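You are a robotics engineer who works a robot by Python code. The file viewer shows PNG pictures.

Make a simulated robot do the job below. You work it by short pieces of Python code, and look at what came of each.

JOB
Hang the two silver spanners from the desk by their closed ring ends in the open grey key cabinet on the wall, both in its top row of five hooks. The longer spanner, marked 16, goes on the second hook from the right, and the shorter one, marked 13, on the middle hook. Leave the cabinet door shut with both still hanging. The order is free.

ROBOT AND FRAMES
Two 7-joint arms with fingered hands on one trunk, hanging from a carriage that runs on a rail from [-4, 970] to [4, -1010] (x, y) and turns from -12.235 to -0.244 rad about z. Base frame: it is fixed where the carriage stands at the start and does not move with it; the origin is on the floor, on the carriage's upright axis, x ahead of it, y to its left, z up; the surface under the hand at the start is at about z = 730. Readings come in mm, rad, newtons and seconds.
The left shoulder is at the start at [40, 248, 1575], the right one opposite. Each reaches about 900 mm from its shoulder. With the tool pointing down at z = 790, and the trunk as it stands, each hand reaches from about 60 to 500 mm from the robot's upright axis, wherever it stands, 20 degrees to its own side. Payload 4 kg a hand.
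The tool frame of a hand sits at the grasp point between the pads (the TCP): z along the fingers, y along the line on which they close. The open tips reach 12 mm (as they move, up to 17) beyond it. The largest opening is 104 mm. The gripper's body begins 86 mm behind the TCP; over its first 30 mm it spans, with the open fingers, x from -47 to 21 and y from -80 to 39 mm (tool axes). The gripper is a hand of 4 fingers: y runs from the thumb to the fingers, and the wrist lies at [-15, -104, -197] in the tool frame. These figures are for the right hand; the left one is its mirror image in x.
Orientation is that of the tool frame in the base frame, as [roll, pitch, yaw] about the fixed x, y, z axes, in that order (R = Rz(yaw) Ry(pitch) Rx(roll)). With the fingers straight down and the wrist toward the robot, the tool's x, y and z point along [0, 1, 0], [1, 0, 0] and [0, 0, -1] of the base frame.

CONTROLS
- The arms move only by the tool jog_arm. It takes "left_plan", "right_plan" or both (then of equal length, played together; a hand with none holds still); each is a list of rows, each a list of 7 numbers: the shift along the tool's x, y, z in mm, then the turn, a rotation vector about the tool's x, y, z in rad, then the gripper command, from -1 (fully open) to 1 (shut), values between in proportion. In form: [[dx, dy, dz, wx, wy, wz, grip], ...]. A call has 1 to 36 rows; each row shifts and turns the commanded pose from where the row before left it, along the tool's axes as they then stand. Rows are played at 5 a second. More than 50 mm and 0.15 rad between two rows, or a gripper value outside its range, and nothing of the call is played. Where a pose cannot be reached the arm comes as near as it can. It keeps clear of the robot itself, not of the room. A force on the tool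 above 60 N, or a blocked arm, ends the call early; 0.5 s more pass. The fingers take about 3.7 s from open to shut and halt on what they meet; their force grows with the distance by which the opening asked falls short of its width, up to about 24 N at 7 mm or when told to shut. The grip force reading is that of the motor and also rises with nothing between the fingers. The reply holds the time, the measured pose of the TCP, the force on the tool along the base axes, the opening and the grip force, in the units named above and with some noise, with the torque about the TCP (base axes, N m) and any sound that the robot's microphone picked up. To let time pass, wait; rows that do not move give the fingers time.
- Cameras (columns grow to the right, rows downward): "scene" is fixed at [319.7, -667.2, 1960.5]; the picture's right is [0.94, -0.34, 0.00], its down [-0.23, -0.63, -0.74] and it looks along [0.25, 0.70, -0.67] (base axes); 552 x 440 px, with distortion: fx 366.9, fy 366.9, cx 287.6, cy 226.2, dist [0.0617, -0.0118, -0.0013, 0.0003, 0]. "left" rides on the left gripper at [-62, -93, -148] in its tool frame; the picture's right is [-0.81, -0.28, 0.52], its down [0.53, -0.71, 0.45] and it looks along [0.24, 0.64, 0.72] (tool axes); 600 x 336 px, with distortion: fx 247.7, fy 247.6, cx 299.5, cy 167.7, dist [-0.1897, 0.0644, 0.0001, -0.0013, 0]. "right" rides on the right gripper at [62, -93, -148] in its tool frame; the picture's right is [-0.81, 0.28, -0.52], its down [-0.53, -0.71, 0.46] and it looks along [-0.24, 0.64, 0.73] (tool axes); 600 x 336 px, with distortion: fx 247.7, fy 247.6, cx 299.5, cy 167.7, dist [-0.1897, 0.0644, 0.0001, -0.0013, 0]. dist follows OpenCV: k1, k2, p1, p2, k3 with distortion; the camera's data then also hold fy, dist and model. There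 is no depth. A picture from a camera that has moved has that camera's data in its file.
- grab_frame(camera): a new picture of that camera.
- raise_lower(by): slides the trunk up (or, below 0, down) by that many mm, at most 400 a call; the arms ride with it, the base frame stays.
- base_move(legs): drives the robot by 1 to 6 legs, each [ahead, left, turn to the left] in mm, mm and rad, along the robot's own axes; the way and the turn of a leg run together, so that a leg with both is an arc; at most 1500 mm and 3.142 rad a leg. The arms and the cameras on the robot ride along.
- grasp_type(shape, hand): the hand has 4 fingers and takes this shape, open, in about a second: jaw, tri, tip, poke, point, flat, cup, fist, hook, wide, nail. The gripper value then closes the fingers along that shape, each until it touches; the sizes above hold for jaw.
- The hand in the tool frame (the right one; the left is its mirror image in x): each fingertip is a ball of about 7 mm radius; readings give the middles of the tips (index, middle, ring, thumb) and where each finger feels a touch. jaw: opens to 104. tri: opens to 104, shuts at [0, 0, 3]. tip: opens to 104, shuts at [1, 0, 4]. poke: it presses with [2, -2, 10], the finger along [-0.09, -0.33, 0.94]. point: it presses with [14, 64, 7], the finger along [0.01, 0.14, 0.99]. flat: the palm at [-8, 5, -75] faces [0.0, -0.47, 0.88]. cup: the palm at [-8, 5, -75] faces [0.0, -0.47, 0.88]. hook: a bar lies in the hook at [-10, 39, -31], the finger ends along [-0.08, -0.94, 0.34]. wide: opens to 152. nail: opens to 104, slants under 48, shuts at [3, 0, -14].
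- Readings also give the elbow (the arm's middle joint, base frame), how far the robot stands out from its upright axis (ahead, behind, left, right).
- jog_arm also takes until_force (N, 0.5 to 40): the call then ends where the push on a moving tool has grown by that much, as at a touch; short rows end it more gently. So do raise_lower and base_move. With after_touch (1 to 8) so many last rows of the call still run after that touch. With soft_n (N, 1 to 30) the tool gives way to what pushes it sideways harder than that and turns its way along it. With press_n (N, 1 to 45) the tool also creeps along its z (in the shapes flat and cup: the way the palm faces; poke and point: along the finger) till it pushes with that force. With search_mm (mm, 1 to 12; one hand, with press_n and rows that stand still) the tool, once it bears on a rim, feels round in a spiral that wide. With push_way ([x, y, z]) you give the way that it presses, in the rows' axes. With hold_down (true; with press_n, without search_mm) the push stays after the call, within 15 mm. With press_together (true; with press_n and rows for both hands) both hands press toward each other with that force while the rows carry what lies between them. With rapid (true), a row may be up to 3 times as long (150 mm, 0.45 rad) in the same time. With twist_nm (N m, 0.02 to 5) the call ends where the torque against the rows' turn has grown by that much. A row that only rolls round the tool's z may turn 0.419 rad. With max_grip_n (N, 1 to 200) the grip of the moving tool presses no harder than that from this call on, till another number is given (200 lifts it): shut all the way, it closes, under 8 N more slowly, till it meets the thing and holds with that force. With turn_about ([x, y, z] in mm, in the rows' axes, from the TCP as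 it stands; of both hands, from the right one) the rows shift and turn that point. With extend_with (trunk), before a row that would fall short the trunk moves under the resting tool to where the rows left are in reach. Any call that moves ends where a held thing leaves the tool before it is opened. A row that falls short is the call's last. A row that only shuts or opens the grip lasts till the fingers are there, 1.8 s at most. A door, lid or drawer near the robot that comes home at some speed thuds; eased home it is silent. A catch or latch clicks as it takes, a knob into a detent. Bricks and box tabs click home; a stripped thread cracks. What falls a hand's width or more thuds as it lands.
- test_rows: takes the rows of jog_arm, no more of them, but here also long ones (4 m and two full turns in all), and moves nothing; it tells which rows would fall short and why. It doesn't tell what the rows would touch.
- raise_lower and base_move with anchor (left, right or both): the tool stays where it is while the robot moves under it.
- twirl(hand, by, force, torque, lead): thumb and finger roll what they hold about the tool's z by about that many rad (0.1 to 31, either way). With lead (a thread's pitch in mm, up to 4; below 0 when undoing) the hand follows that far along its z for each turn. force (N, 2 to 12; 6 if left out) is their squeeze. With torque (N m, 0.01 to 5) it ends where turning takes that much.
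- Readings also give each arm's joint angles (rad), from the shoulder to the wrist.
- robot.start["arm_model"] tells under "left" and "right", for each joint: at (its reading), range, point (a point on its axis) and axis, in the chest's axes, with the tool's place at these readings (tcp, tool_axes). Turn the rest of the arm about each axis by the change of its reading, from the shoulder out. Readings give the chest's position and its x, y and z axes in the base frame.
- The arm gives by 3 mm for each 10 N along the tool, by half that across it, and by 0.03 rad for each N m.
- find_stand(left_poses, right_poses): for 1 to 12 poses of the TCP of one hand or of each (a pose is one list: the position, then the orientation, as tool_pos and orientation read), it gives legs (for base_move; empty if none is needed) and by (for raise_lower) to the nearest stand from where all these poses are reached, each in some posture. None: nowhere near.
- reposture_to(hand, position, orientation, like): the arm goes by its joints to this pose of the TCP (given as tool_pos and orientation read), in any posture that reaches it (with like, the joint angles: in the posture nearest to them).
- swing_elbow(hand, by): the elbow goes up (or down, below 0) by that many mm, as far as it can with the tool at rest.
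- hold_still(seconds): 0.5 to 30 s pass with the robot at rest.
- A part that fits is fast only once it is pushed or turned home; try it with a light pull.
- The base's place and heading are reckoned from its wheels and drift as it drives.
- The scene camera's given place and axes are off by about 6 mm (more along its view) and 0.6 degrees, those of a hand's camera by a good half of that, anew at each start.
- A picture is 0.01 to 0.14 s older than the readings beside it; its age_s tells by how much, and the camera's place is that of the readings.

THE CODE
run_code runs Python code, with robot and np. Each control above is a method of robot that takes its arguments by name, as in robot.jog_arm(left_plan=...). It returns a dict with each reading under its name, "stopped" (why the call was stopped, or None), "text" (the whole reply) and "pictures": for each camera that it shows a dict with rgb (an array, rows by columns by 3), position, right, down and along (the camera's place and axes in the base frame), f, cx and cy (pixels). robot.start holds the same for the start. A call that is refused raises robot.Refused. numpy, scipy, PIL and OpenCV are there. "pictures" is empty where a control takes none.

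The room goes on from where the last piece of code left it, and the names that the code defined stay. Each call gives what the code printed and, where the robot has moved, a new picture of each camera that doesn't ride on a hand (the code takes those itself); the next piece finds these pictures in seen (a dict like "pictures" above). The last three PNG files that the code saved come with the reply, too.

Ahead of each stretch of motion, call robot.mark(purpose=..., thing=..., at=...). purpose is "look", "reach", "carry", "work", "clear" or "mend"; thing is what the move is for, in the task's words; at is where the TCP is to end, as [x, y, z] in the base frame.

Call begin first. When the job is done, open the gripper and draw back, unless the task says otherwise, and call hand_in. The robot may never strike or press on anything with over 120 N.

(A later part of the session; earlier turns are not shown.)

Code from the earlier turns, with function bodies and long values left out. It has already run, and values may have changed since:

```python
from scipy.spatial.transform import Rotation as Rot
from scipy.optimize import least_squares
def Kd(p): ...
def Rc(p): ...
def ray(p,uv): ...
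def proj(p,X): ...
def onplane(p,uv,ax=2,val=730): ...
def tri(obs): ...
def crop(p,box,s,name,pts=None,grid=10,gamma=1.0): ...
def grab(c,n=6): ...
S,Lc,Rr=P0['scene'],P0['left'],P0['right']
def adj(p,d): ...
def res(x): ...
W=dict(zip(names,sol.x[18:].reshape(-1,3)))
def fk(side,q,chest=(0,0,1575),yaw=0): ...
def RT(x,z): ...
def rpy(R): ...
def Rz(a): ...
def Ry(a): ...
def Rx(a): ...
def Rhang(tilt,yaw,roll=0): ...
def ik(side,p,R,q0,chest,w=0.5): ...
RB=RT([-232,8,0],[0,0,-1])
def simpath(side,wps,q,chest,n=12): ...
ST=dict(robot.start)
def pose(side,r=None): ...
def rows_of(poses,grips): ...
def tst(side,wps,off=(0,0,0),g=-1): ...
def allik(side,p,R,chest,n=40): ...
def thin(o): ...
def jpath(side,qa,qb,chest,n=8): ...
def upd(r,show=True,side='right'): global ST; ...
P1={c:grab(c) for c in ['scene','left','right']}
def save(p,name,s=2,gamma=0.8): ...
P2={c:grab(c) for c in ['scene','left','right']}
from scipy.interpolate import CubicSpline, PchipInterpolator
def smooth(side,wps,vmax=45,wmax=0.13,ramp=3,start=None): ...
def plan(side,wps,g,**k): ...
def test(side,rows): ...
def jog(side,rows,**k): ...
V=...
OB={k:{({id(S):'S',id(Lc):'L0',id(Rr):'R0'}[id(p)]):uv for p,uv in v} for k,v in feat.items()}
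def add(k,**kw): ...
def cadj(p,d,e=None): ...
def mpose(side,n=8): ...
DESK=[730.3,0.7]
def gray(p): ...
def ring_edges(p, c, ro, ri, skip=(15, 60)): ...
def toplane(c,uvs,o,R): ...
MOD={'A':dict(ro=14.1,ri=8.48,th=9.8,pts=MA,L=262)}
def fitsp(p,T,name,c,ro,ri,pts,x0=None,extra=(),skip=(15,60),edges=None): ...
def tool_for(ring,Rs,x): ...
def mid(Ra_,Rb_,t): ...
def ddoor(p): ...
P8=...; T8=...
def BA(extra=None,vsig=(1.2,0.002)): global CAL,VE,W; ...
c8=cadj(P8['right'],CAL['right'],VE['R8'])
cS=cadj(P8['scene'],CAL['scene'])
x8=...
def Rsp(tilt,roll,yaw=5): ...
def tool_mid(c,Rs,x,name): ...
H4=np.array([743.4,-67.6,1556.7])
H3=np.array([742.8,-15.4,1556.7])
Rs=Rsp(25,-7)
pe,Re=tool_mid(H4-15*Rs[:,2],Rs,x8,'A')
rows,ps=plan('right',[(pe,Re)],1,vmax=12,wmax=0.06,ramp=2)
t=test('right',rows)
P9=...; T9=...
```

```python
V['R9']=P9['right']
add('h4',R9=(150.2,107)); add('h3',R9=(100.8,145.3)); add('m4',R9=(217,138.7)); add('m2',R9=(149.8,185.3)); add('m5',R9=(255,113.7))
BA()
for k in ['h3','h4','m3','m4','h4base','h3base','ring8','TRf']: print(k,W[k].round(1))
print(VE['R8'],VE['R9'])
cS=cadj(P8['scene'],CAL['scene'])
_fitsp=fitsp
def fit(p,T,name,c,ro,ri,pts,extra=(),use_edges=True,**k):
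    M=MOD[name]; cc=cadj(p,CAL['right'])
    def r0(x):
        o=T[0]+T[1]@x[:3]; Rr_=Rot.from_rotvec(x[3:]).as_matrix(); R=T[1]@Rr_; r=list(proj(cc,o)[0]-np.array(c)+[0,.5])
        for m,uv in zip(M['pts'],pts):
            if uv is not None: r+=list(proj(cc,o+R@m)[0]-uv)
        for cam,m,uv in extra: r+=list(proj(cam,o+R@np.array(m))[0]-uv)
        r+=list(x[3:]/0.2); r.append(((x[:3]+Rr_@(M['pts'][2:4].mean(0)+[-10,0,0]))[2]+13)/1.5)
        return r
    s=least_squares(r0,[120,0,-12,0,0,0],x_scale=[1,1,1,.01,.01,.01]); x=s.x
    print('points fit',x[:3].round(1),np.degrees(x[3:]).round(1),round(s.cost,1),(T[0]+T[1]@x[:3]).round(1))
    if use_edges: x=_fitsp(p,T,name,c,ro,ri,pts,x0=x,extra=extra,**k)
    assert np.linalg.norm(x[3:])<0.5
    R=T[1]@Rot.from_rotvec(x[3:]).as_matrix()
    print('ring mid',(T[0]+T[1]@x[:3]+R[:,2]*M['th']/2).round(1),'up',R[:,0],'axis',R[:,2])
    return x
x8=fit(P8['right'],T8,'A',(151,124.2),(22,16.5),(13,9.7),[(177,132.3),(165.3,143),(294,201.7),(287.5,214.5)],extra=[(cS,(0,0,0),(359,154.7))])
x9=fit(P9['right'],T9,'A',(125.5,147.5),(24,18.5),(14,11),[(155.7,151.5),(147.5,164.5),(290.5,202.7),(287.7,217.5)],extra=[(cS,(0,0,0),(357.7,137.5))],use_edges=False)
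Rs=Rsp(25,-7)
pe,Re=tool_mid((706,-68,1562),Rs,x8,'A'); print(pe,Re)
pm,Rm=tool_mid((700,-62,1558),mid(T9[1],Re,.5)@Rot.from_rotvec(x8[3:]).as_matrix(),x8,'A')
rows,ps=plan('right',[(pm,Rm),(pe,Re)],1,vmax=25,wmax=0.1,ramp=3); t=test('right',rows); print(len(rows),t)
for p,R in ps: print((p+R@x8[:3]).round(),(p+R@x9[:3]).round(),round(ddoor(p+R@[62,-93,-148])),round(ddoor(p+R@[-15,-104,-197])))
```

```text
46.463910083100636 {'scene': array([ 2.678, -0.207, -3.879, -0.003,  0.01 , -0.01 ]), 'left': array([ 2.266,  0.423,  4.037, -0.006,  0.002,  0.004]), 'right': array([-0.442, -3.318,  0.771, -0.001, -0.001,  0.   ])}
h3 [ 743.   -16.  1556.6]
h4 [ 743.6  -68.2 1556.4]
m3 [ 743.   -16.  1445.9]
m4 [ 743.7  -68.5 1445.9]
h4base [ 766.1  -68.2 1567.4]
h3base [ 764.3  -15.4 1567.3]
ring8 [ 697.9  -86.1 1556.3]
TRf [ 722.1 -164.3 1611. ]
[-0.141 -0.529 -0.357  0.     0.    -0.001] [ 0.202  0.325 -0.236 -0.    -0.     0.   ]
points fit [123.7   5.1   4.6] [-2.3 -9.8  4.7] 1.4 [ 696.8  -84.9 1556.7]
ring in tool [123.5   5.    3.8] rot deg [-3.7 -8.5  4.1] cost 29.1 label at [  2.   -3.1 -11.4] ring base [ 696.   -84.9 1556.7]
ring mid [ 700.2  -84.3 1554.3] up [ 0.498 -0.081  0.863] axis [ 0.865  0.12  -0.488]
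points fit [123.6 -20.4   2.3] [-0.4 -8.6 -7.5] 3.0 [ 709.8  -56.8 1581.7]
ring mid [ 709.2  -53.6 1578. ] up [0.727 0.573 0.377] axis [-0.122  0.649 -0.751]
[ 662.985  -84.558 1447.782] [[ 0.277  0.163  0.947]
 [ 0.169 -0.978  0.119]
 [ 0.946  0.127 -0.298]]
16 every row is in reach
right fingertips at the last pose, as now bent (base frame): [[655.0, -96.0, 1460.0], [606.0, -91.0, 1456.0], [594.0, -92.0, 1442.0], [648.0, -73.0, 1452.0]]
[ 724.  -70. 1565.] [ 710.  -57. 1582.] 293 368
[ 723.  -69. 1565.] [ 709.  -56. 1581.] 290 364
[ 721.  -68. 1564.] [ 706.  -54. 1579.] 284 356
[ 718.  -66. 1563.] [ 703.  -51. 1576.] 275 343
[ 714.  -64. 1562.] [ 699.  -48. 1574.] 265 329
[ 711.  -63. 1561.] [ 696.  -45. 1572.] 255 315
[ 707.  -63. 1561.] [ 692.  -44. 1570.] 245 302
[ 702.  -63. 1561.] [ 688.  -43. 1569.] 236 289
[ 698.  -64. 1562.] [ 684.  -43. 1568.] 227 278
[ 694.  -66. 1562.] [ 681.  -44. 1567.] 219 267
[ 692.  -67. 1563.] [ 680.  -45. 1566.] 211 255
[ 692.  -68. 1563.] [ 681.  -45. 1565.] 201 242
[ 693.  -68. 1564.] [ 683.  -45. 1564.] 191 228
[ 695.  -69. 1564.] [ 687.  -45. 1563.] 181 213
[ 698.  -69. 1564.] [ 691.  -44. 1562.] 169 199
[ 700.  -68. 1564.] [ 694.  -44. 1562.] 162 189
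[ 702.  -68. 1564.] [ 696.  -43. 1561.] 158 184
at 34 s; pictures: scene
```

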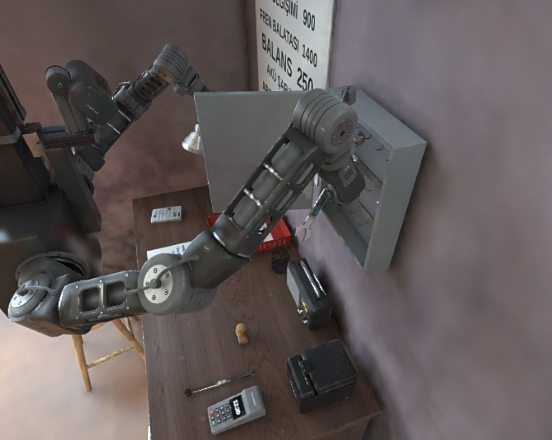

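```python
robot.mark(purpose='mend',thing='longer spanner marked 16',at=[float(v) for v in pe])
r=jog('right',rows)
P10={c:grab(c) for c in ['scene','right']}; T10=pose('right')
H4=W['h4'].copy(); H3=W['h3'].copy()
c=cadj(P10['right'],CAL['right']); print(proj(c,[H4,H3,W['m4'],W['m3'],W['h4base']]))
crop(P10['right'],(70,80,330,280),5,'a.png',gamma=0.8)
crop(P10['scene'],(320,115,400,210),11,'c.png',gamma=0.8,grid=5)
```

```text
stopped None | pos [663.4, -85.6, 1448.3] rpy [2.743, -1.244, 0.548] F [0.0, -0.1, -1.7] T [-0.02, -0.03, -0.02] w 8.4 gf 14.9
  q [1.796, 0.808, -1.447, 1.885, -2.756, 1.663, -0.494] elbow [276.3, -303.8, 1398.3] chest [-0.6, 161.5, 1336.3] tips [[5.6, 10.9, -12.4], [-9.2, -2.1, -57.7], [-25.0, -4.9, -65.3], [3.1, -13.9, -14.2]]
   right_touch [[2.6, 6.0, -6.8], None, None, [-1.4, -9.4, -6.6]]
   right joints allow a turn about the tool's z of [4.887, -0.698]
[[149.426 148.556]
 [ 95.944 193.52 ]
 [237.589 235.026]
 [203.065 282.368]
 [136.273 145.267]]
at 37 s; pictures: scene, a.png, c.png
```

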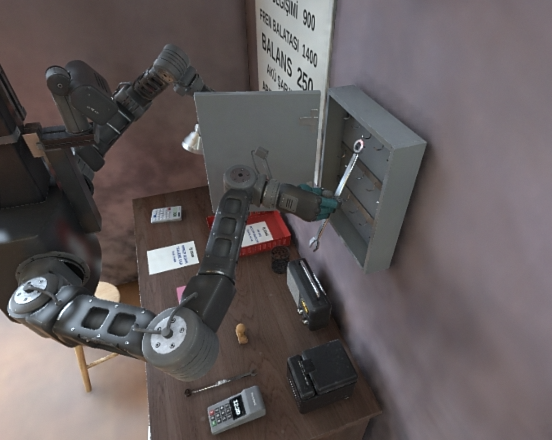

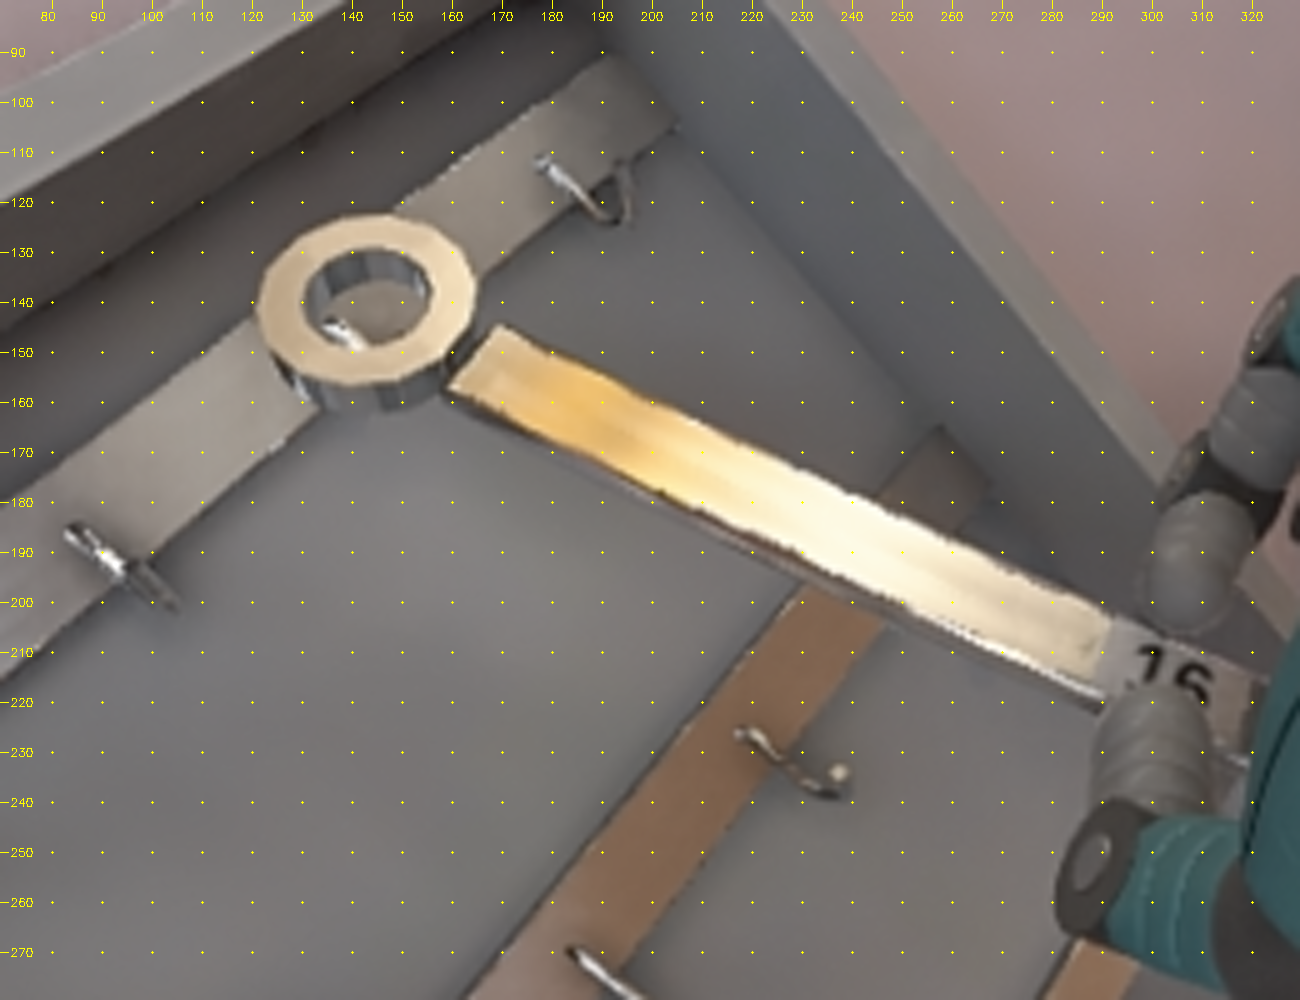

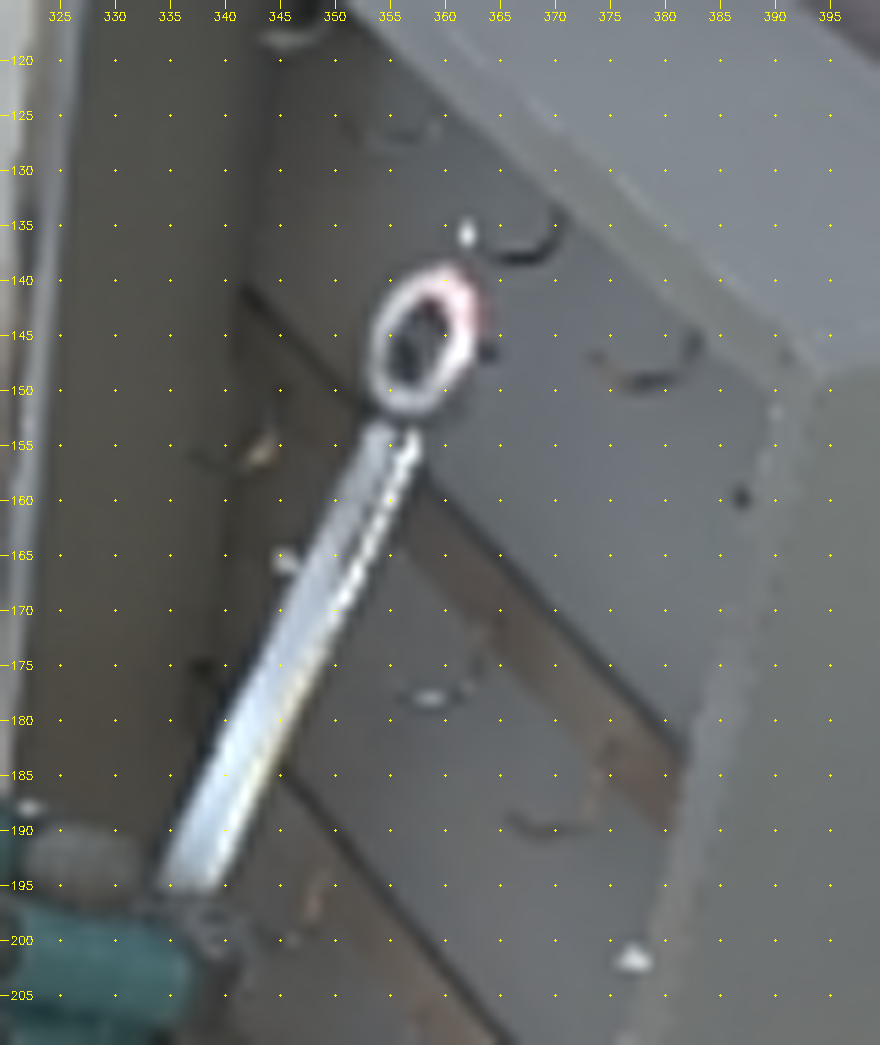

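```python
x10=fit(P10['right'],T10,'A',(142.9,139.5),(22,17),(12.7,10),[(169.5,144),(159,156.3),(293,202.5),(287.7,216.5)],extra=[(cS,(0,0,0),(357.8,145.4))])
print(tri([(c,(143,139)),(cS,(357.8,145.4))]))
print(proj(cS,[H4,H3]))
```

```text
points fit [123.9  -4.8  10.7] [ -4.2 -12.7   0. ] 1.8 [ 706.7  -58.9 1561.9]
ring in tool [123.5  -4.9  10.2] rot deg [ -3.7 -11.   -0.8] cost 62.8 label at [  2.7  -2.8 -10.7] ring base [ 706.1  -58.9 1561.7]
ring mid [ 710.5  -58.8 1559.4] up [0.449 0.196 0.872] axis [ 0.886  0.025 -0.462]
(array([ 708.319,  -59.254, 1562.003]), [[-0.3, -0.1], [0.0, 0.1]])
[[373.951 147.063]
 [362.19  135.856]]
at 37 s; pictures: none, as the robot has not moved
```

```python
def shift(d,n,g=1,side='right'):
    R=pose(side)[1]; return [[*map(float,R.T@np.array(d,float)/n),0,0,0,g] for _ in range(n)]
def look(tag,hook):
    Pn={c:grab(c) for c in ['scene','right']}; c=cadj(Pn['right'],CAL['right'])
    print('hook px',proj(c,[hook]),proj(cS,[hook]))
    crop(Pn['right'],(90,90,330,260),5,'a.png',gamma=0.8)
    u,v=proj(cS,[hook])[0].astype(int)
    crop(Pn['scene'],(u-45,v-25,u+25,v+60),11,'c.png',gamma=0.8,grid=5)
    return Pn,pose('right'),c
robot.mark(purpose='carry',thing='longer spanner marked 16',at=[755,-88,1420])
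r=jog('right',shift([19.5,-9,2.5],4))
P11,T11,c=look(11,H4)
```

```text
stopped None | pos [683.8, -93.5, 1449.3] rpy [2.742, -1.244, 0.55] F [-0.1, 0.1, -1.8] T [0.0, -0.02, -0.03] w 8.4 gf 14.1
  q [1.847, 0.798, -1.518, 1.813, -2.73, 1.593, -0.478] elbow [277.5, -301.1, 1406.0] chest [-0.5, 161.5, 1336.9] tips [[5.6, 10.9, -12.4], [-9.2, -2.1, -57.7], [-25.0, -4.9, -65.3], [3.1, -13.9, -14.2]]
   right_touch [[1.8, 5.8, -6.7], None, None, [-1.5, -9.8, -6.6]]
   right joints allow a turn about the tool's z of [4.887, -0.524]
hook px [[146.87  151.921]] [[373.951 147.063]]
at 38 s; pictures: scene, a.png, c.png
```

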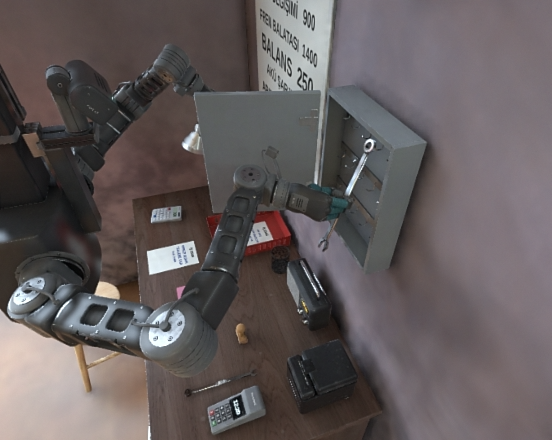

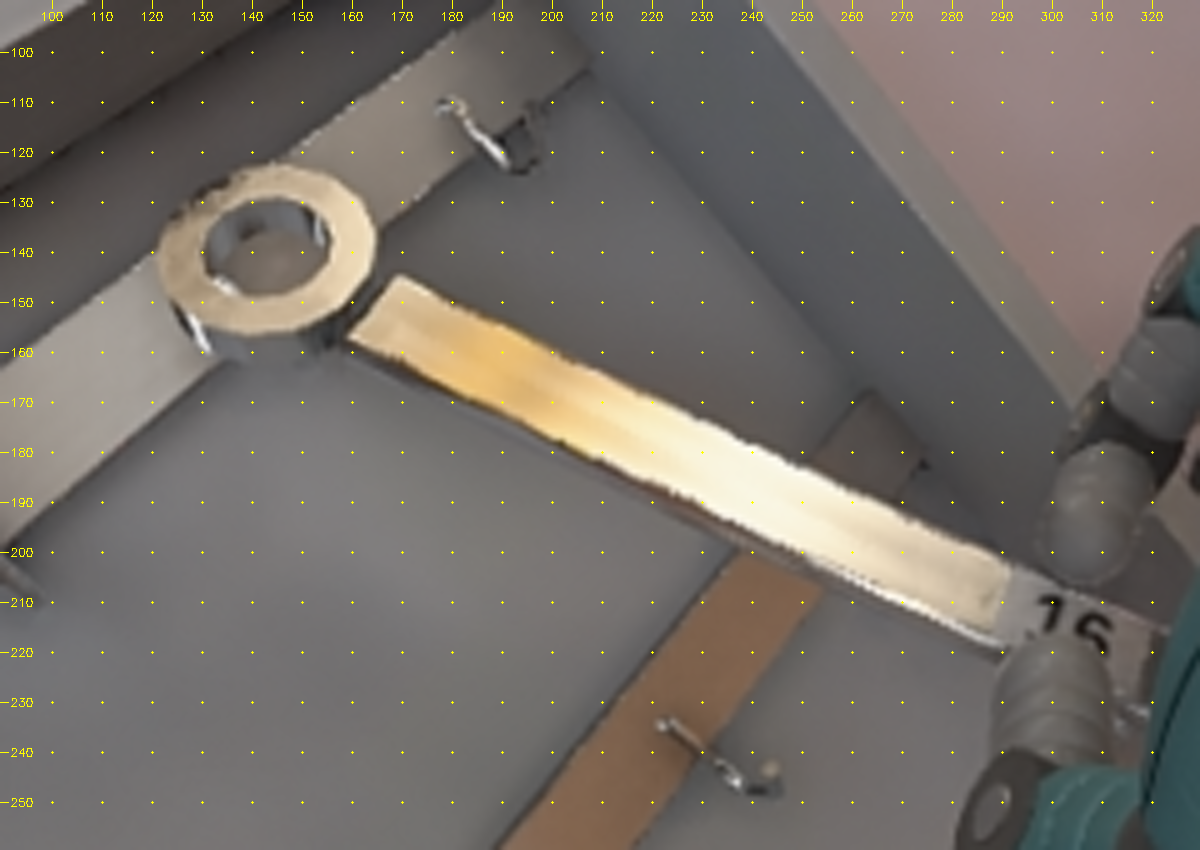

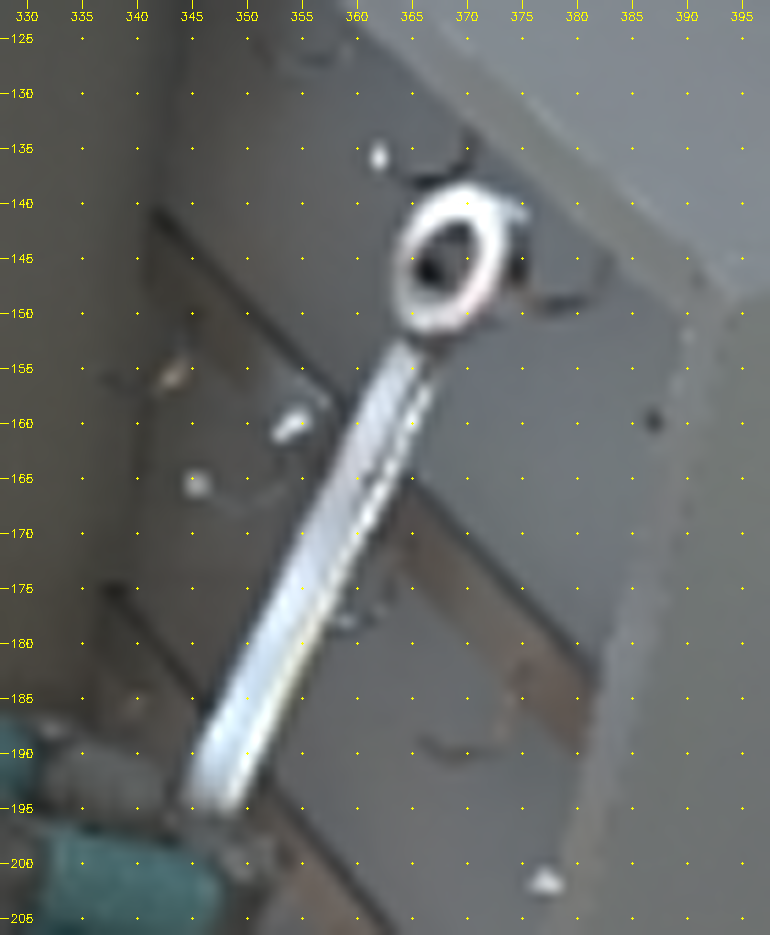

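```python
X,e=tri([(c,(143,138.9)),(cS,(368.3,145.0))]); m=X+4.9*np.array([.886,.025,-.462]); print(m,e)
d=np.array([751.5,-68,1551])-m; print(d)
assert abs(d[1])<3 and 15<d[0]<23 and -13<d[2]<-7
r=jog('right',shift([d[0]/4,d[1],d[2]/4],1)+shift([d[0]*.75,0,d[2]*.75],4),until_force=2.5)
P12,T12,c=look(12,H4)
```

```text
[ 732.702  -68.161 1561.832] [[-0.3, -0.1], [0.0, 0.1]]
[ 18.798   0.161 -10.832]
stopped None | pos [702.8, -92.8, 1439.2] rpy [2.742, -1.244, 0.55] F [-0.2, -0.2, -1.0] T [0.02, -0.02, 0.01] w 8.4 gf 14.0
  q [1.824, 0.768, -1.531, 1.751, -2.752, 1.553, -0.469] elbow [284.9, -290.5, 1398.5] chest [-0.5, 161.6, 1336.9] tips [[5.6, 10.9, -12.4], [-9.2, -2.1, -57.7], [-25.0, -4.9, -65.3], [4.9, -13.9, -14.5]]
   right_touch [[4.8, 6.2, -6.8], None, None, [1.8, -9.5, -6.5]]
   right joints allow a turn about the tool's z of [4.887, -0.524]
hook px [[141.479 131.945]] [[373.951 147.063]]
at 40 s; pictures: scene, a.png, c.png
```

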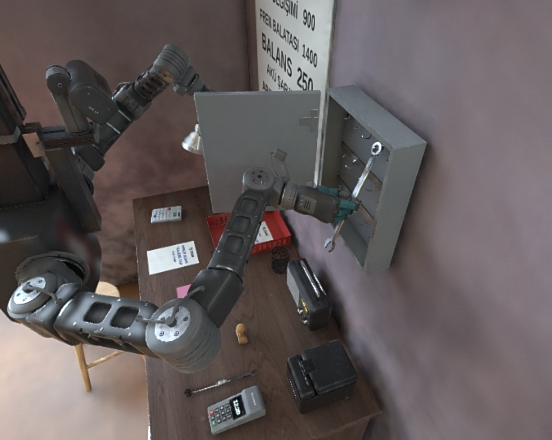

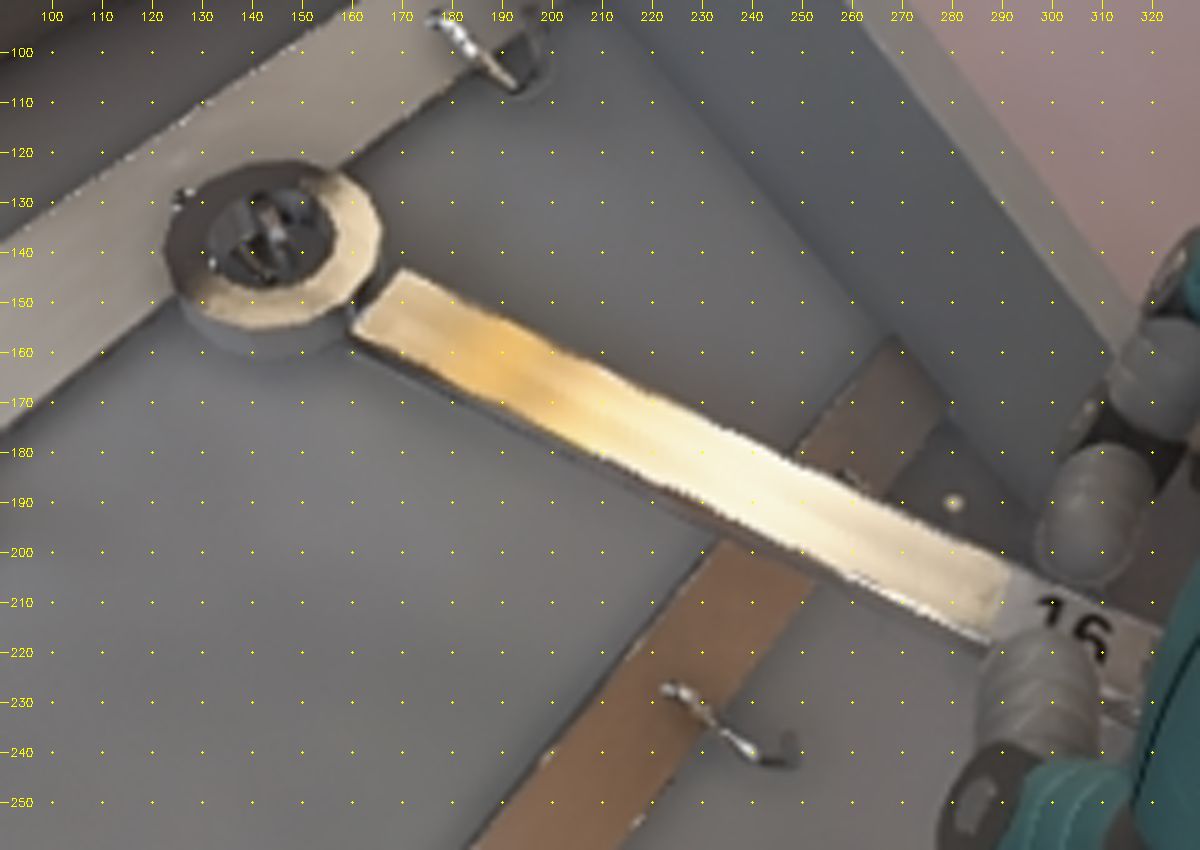

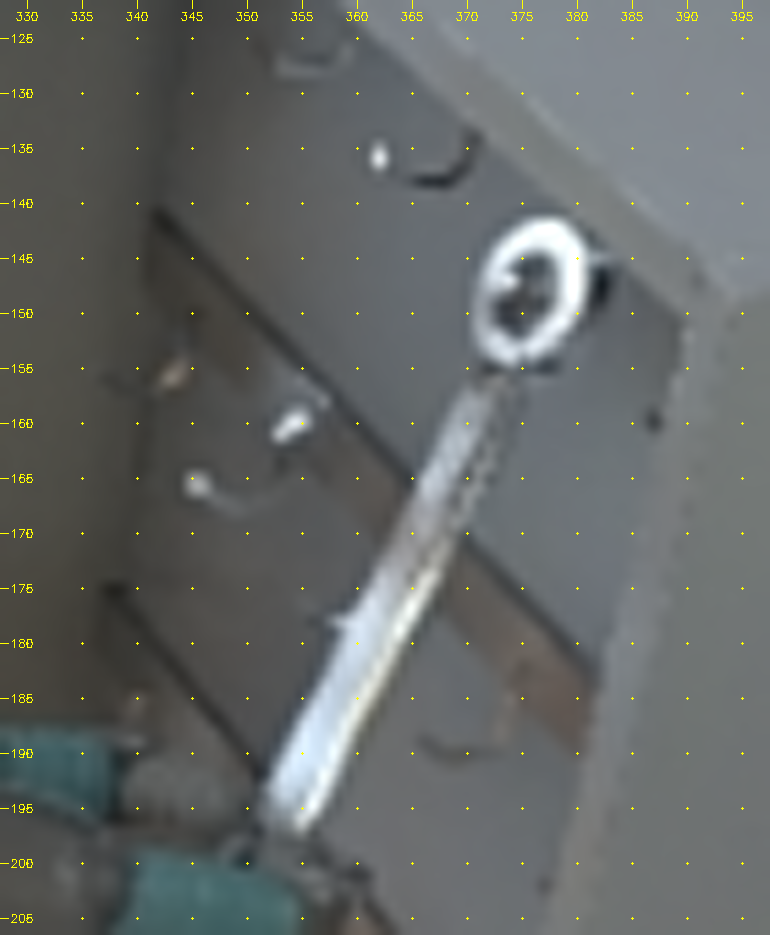

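```python
print('floor',tri([(cS,(363,267)),(cadj(Rr,CAL['right']),(241.3,181.5)),(cadj(Lc,CAL['left']),(479.3,105)),(cadj(P1['right'],CAL['right']),(286.5,207.5))]))
x12=fit(P12['right'],T12,'A',(144.1,138.3),(22,17),(12.7,10),[(170.3,143),(159.8,155.3),(292,202.3),(287,216.5)],extra=[(cS,(0,0,0),(375.7,148.1))],use_edges=False)
Rs12=T12[1]@Rot.from_rotvec(x12[3:]).as_matrix()
Rse=Rsp(5,-8.5,4)
wps=[tool_mid((753.5,-68.3,1547.5),mid(Rs12,Rse,.5),x12,'A'),tool_mid((755,-68.8,1544.5),Rse,x12,'A')]
print(wps[-1],np.degrees(Rot.from_matrix(Rse@Rs12.T).magnitude()))
rows,ps=plan('right',wps,1,vmax=8,wmax=0.06,ramp=2); t=test('right',rows); print(len(rows),t)
Rrel=Rot.from_rotvec(x12[3:]).as_matrix()
for p,R in ps: print([(p+R@(x12[:3]+Rrel@np.array([-l,0,4.9]))).round(1) for l in (0,100,210,262)],round(ddoor(p+R@[-15,-104,-197])))
```

```text
floor (array([ 721.348, -152.987, 1264.592]), [[-0.0, 0.1], [-0.4, -0.2], [-0.3, -0.1], [0.3, 0.3]])
points fit [124.4  -2.3  12.2] [ -4.8 -13.3   0.9] 1.4 [ 748.   -68.1 1553.1]
ring mid [ 752.3  -68.1 1550.7] up [0.487 0.168 0.857] axis [ 0.869  0.003 -0.495]
(array([ 756.496,  -90.272, 1421.941]), array([[-0.144,  0.151,  0.978],
       [ 0.135, -0.976,  0.171],
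       [ 0.98 ,  0.157,  0.12 ]])) 24.30403810157069
9 every row is in reach
right fingertips at the last pose, as now bent (base frame): [[744.0, -104.0, 1427.0], [700.0, -101.0, 1406.0], [695.0, -101.0, 1389.0], [739.0, -80.0, 1423.0]]
[array([ 752.3,  -68.1, 1550.7]), array([ 703.5,  -84.9, 1465. ]), array([ 649.9, -103.4, 1370.7]), array([ 624.6, -112.1, 1326.2])] 182
[array([ 752.5,  -68.1, 1550.3]), array([ 706. ,  -84.9, 1463.3]), array([ 654.9, -103.3, 1367.7]), array([ 630.7, -112. , 1322.4])] 182
[array([ 752.8,  -68.1, 1549.4]), array([ 710.9,  -84.7, 1460.1]), array([ 664.9, -103. , 1361.8]), array([ 643.2, -111.6, 1315.4])] 182
[array([ 753.1,  -68.2, 1548.5]), array([ 716.1,  -84.6, 1457.1]), array([ 675.3, -102.6, 1356.5]), array([ 656.1, -111.2, 1309. ])] 181
[array([ 753.3,  -68.3, 1547.8]), array([ 721.3,  -84.4, 1454.5]), array([ 686.1, -102.2, 1351.8]), array([ 669.4, -110.6, 1303.3])] 181
[array([ 753.6,  -68.3, 1547.2]), array([ 726.7,  -84.3, 1452.2]), array([ 697. , -101.8, 1347.8]), array([ 683. , -110. , 1298.4])] 180
[array([ 754. ,  -68.5, 1546.5]), array([ 732.2,  -84.1, 1450.2]), array([ 708.2, -101.3, 1344.2]), array([ 696.8, -109.4, 1294.1])] 178
[array([ 754.3,  -68.6, 1545.7]), array([ 737.7,  -83.9, 1448.3]), array([ 719.5, -100.7, 1341.1]), array([ 710.8, -108.6, 1290.5])] 177
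[array([ 754.8,  -68.7, 1544.9]), array([ 743.4,  -83.6, 1446.7]), array([ 730.9, -100.1, 1338.6]), array([ 725. , -107.8, 1287.5])] 175
[array([ 755. ,  -68.8, 1544.5]), array([ 746.3,  -83.5, 1446. ]), array([ 736.7,  -99.7, 1337.6]), array([ 732.2, -107.4, 1286.4])] 174
at 40 s; pictures: scene
```

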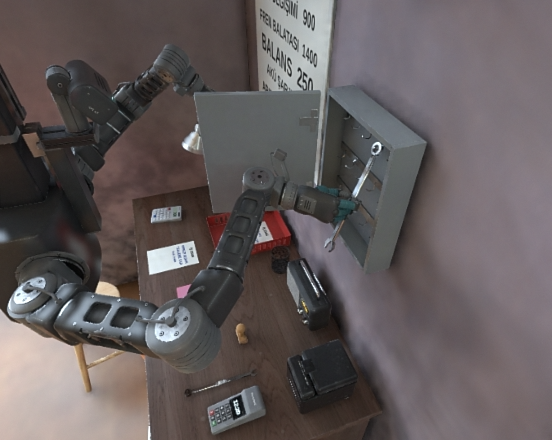

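```python
r=jog('right',rows,until_force=3)
P13,T13,c=look(13,H4)
crop(P13['scene'],(325,120,400,270),7,'c.png',gamma=0.8)
```

```text
stopped None | pos [755.2, -91.5, 1421.0] rpy [0.914, -1.369, 2.385] F [0.0, -0.7, -1.7] T [-0.01, -0.01, 0.01] w 8.4 gf 14.1
  q [2.231, 0.478, -2.423, 1.595, -2.855, 1.323, 0.464] elbow [286.0, -219.6, 1498.3] chest [-0.3, 161.3, 1336.0] tips [[5.6, 10.9, -12.4], [-9.2, -2.1, -57.7], [-25.0, -4.9, -65.3], [5.2, -13.9, -14.7]]
   right_touch [[1.6, 6.0, -6.3], None, None, [0.5, -8.4, -7.6]]
   right joints allow a turn about the tool's z of [5.411, 0.0]
hook px [[127.335 125.427]] [[373.951 147.063]]
at 43 s; pictures: scene, a.png, c.png
```

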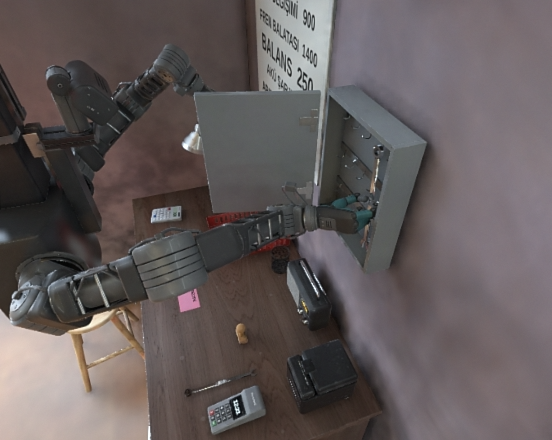

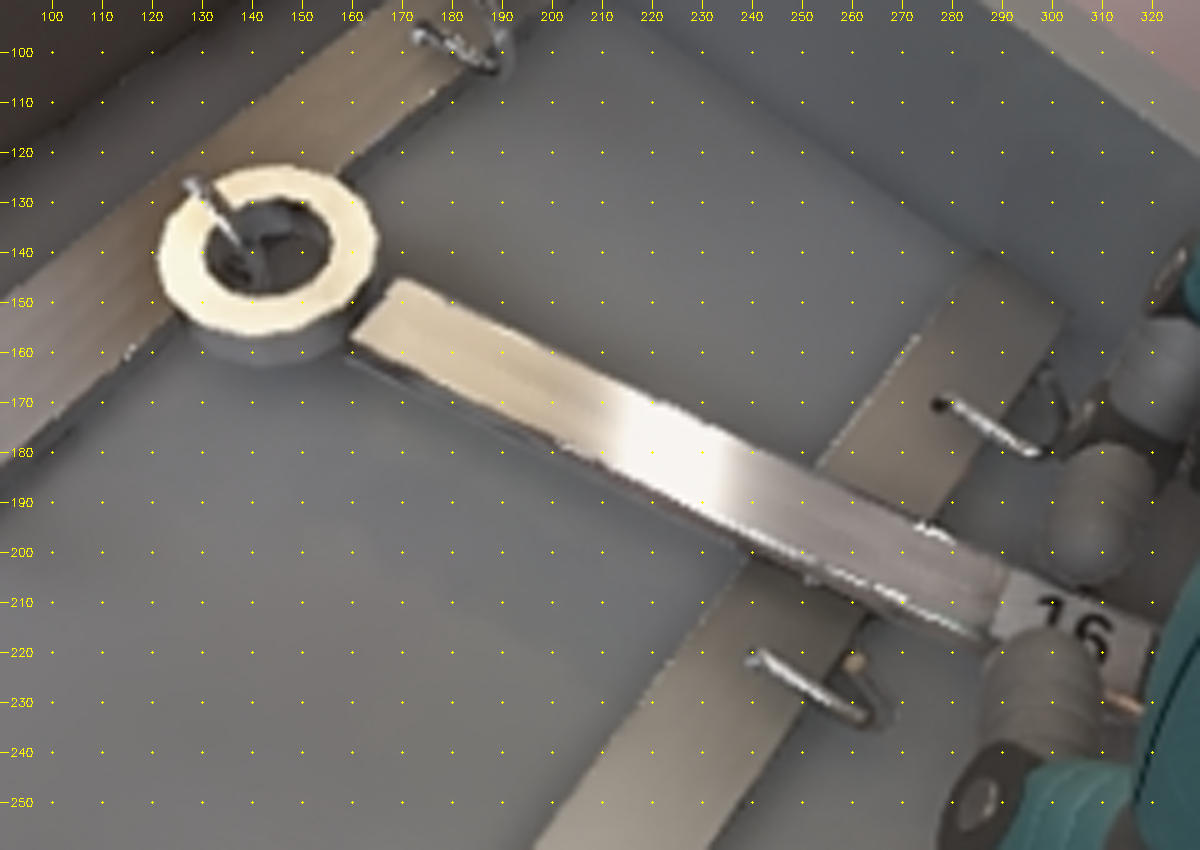

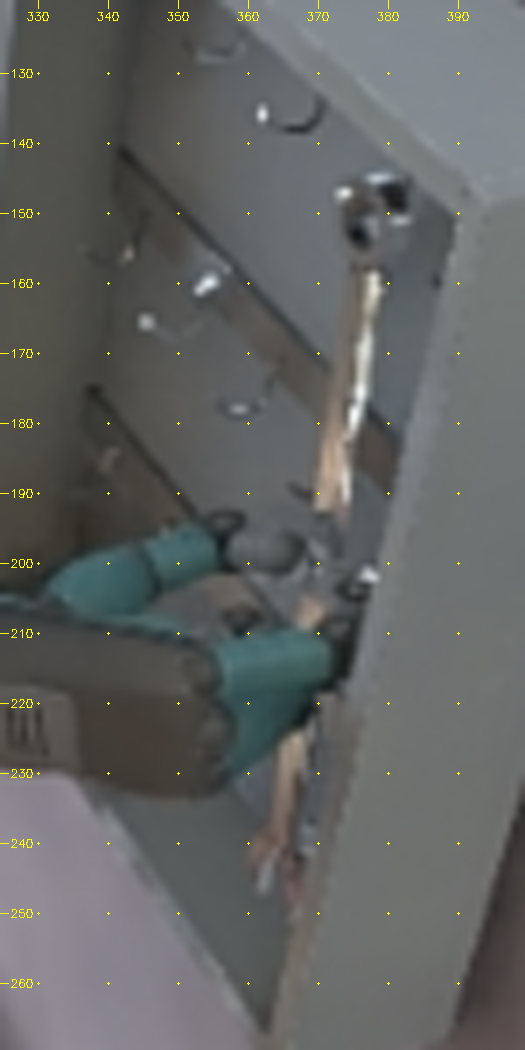

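```python
r=jog('right',shift([0.5,0,-1.5],1))
robot.mark(purpose='clear',thing='longer spanner marked 16',at=[660,-90,1415])
r=jog('right',shift([0,0,0],1,0.75)+shift([0,0,0],1,0.68)+shift([0,0,0],1,0.6)+shift([0,1.5,-1],1,0.5)+shift([0,1.5,-1],1,0.4)+shift([0,0,0],1,0.38))
P14,T14,c=look(14,H4)
crop(P14['scene'],(325,120,400,270),7,'c.png',gamma=0.8)
```

```text
stopped None | pos [757.9, -91.4, 1420.1] rpy [0.914, -1.369, 2.385] F [-0.4, -0.5, -1.8] T [0.0, -0.01, -0.04] w 8.4 gf 13.5
  q [2.225, 0.476, -2.423, 1.593, -2.857, 1.325, 0.464] elbow [287.3, -219.6, 1496.3] chest [-0.3, 161.3, 1336.0] tips [[5.6, 10.9, -12.4], [-9.2, -2.1, -57.7], [-25.0, -4.9, -65.3], [5.2, -13.9, -14.7]]
   right_touch [[3.5, 6.3, -6.5], None, None, [0.4, -9.1, -6.8]]
   right joints allow a turn about the tool's z of [5.411, 0.0]
stopped None | pos [756.9, -88.9, 1417.0] rpy [0.921, -1.37, 2.378] F [0.8, -0.1, -0.6] T [-0.04, 0.0, 0.0] w 30.4 gf 0.0
  q [2.22, 0.471, -2.419, 1.592, -2.855, 1.332, 0.466] elbow [289.9, -217.7, 1494.7] chest [-0.2, 161.3, 1336.0] tips [[1.6, 22.9, -13.4], [-8.5, -4.6, -46.6], [-25.4, -6.9, -55.5], [0.9, -24.3, -14.4]]
   right joints allow a turn about the tool's z of [5.411, 0.0]
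hook px [[125.759 119.547]] [[373.951 147.063]]
at 45 s; pictures: scene, a.png, c.png
```

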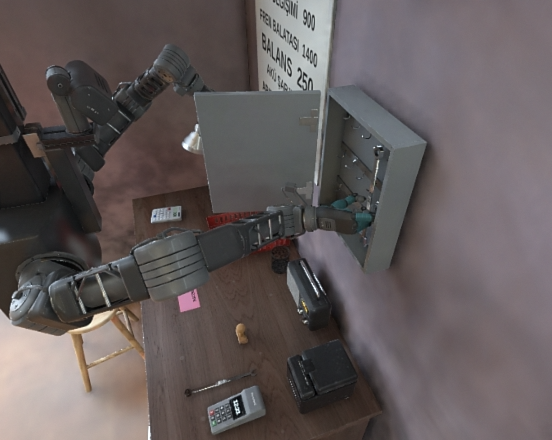

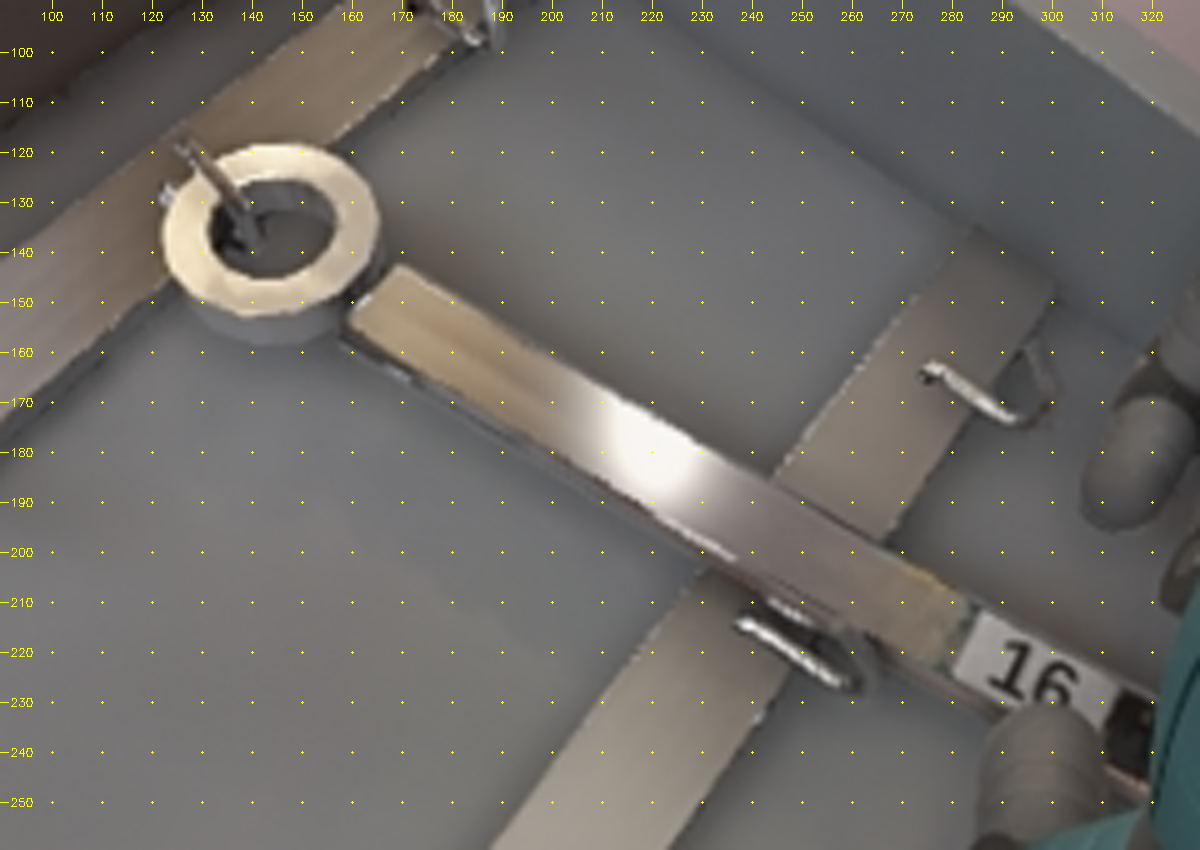

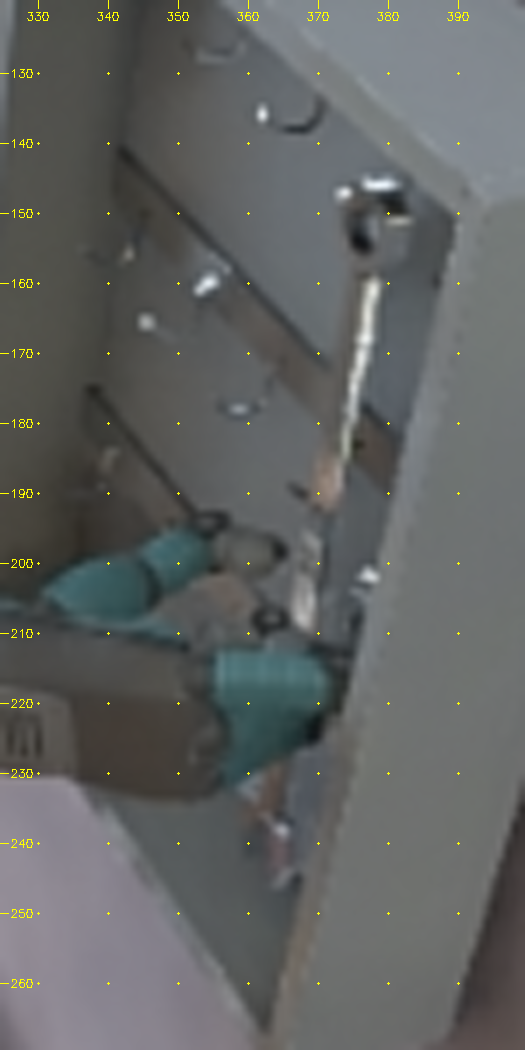

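```python
def smooth(side,wps,vmax=45,wmax=0.13,ramp=3,start=None):
    ps=[start or pose(side)]+[(np.array(p,float),R) for p,R in wps]
    d=[max(np.linalg.norm(b[0]-a[0])/vmax,Rot.from_matrix(a[1].T@b[1]).magnitude()/wmax,1e-3) for a,b in zip(ps[:-1],ps[1:])]
    s=np.r_[0,np.cumsum(d)]
    Pf=PchipInterpolator(s,np.array([p for p,_ in ps])); Q=Rot.from_matrix([R for _,R in ps]).as_quat()
    for i in range(1,len(Q)):
        if Q[i]@Q[i-1]<0: Q[i]*=-1
    qf=PchipInterpolator(s,Q); Rf=lambda u:Rot.from_quat(qf(u))
    u=np.linspace(0,s[-1],800); pp=Pf(u); rr=Rf(u)
    ds=np.maximum(np.linalg.norm(np.diff(pp,axis=0),axis=1)/vmax,(rr[:-1].inv()*rr[1:]).magnitude()/wmax)+1e-9
    L=np.r_[0,np.cumsum(ds)]; n=1
    while True:
        v=np.minimum(1,np.minimum(np.arange(1,n+1),np.arange(n,0,-1))/ramp)
        if v.sum()>=L[-1]: break
        n+=1
    uu=np.interp(np.cumsum(v)/v.sum()*L[-1],L,u)
    return [ps[0]]+[(Pf(x),Rf(x).as_matrix()) for x in uu]
c2=cadj(P2['right'],CAL['right'])
print(onplane(cS,(187.7,392.3),2,737),onplane(cS,(221.3,381.5),2,736),onplane(c2,(178.3,327.3),2,736),onplane(c2,(197.5,290.5),2,735))
chest=np.array(ST['chest position'])
qB,e=ik('right',np.array([321,-62,810.]),RB,np.array([0.7,1.1,-1.5,1.9,-1.3,0.5,1.8]),chest); print(qB,e)
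p0,Rn=pose('right'); p1=p0+[-85,-5,-5]
qa,e=ik('right',p1,Rn,np.array(ST['right_joint angles']),chest); print(qa,e)
wj=jpath('right',qa,qB,chest,8)
xs=[630,600,575,545,505,455,390,321]
wps=[(p1,Rn)]+[(np.array([min(p[0],x),p[1],p[2]]),R) for (p,R),x in zip(wj,xs)]
for p,R in wps: print(p.round(),R[:,2].round(2),R[:,0].round(2),(p+R@[62,-93,-148]).round())
rows,ps=plan('right',wps,[0.38,0.38,0.45,0.5,0.5],ramp=4); t=test('right',rows); print(len(rows),t)
print(tst('right',ps[2::2]+[((321,-62,722),RB)]))
```

```text
[212.932 -56.957 737.   ] [323.204 -58.851 736.   ] [323.768 -59.658 736.   ] [445.083 -63.098 735.   ]
[ 0.718  1.172 -1.56   1.886 -1.469  0.548  1.962] 0.0012541071697983977
[ 2.404  0.564 -2.527  1.95  -2.842  1.496  0.535] 0.0008570622604446816
[ 672.  -94. 1412.] [0.98 0.17 0.12] [-0.14  0.14  0.98] [ 505.  -19. 1440.]
[ 630.  -94. 1284.] [ 0.99  0.16 -0.04] [ 0.08 -0.26  0.96] [ 475.  -46. 1374.]
[ 600.  -90. 1163.] [ 0.97  0.13 -0.19] [ 0.23 -0.62  0.75] [ 472.  -76. 1297.]
[ 575.  -82. 1057.] [ 0.93  0.07 -0.35] [ 0.22 -0.89  0.41] [ 477. -105. 1213.]
[545. -73. 970.] [ 0.85 -0.   -0.53] [ 0.03 -1.    0.05] [ 471. -129. 1131.]
[489. -63. 905.] [ 0.7  -0.06 -0.71] [-0.29 -0.93 -0.2 ] [ 428. -144. 1060.]
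[425. -57. 859.] [ 0.49 -0.09 -0.87] [-0.65 -0.71 -0.29] [ 367. -152. 1007.]
[368. -55. 829.] [ 0.25 -0.07 -0.97] [-0.91 -0.36 -0.2 ] [ 307. -153.  974.]
[321. -62. 810.] [-0.  0. -1.] [-1.    0.03  0.  ] [ 256. -153.  958.]
35 every row is in reach
right fingertips at the last pose, as now bent (base frame): [[320.0, -39.0, 824.0], [330.0, -67.0, 858.0], [346.0, -70.0, 866.0], [319.0, -86.0, 825.0]]
every row is in reach
right fingertips at the last pose, as now bent (base frame): [[320.0, -40.0, 736.0], [330.0, -67.0, 770.0], [346.0, -70.0, 778.0], [320.0, -87.0, 737.0]]
at 45 s; pictures: scene
```

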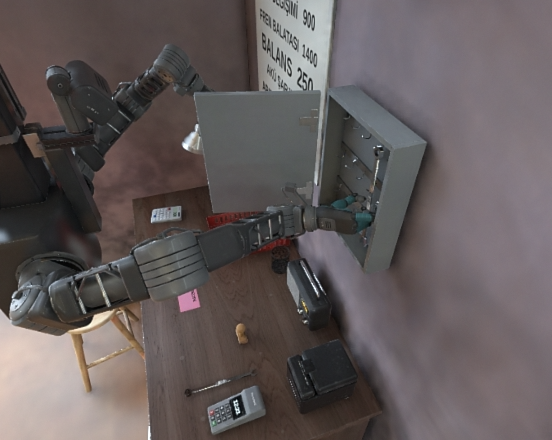

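```python
RB=RT([-232,6.3,0],[0,0,-1])
rows1,_=plan('right',wps[:1],0.38,vmax=35,ramp=3)
r=jog('right',rows1)
P15=grab('right'); save(P15,'a.png')
wps[-1]=(np.array([324,-59.5,800.]),RB)
rows,ps=plan('right',wps[1:],[0.38,0.53,0.53],ramp=3); t=test('right',rows); print(len(rows),t)
if t.startswith('every') and r['stopped'] is None:
    robot.mark(purpose='reach',thing='shorter spanner marked 13',at=[324,-59.5,723])
    r=jog('right',rows)
    P16=grab('right'); T16=pose('right'); save(P16,'b.png'); crop(P16,(125,140,345,280),6,'c.png',gamma=0.75)
```

```text
stopped None | pos [672.1, -94.6, 1412.8] rpy [0.921, -1.37, 2.378] F [0.1, -0.1, 0.4] T [0.0, 0.02, 0.02] w 30.5 gf 0.0
  q [2.388, 0.579, -2.501, 1.95, -2.855, 1.499, 0.515] elbow [249.0, -250.9, 1524.0] chest [-2.0, 160.6, 1336.5] tips [[1.6, 22.9, -13.4], [-8.5, -4.6, -46.6], [-25.4, -6.9, -55.5], [0.9, -24.3, -14.4]]
   right joints allow a turn about the tool's z of [5.236, 0.0]
31 every row is in reach
right fingertips at the last pose, as now bent (base frame): [[323.0, -37.0, 813.0], [333.0, -64.0, 847.0], [349.0, -68.0, 855.0], [322.0, -84.0, 814.0]]
stopped None | pos [324.5, -60.4, 799.4] rpy [-3.141, -0.001, 3.113] F [0.7, 0.5, 0.3] T [-0.02, 0.02, -0.01] w 25.6 gf 0.0
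  q [1.047, 1.107, -1.965, 1.841, -1.29, 0.417, 1.878] elbow [179.1, -365.7, 1241.2] chest [-2.0, 160.6, 1336.8] tips [[2.1, 20.2, -13.8], [-8.5, -4.6, -46.6], [-25.4, -6.9, -55.5], [2.1, -19.2, -15.0]]
   right joints allow a turn about the tool's z of [0.175, -4.189]
at 53 s; pictures: scene, a.png, b.png, c.png
```

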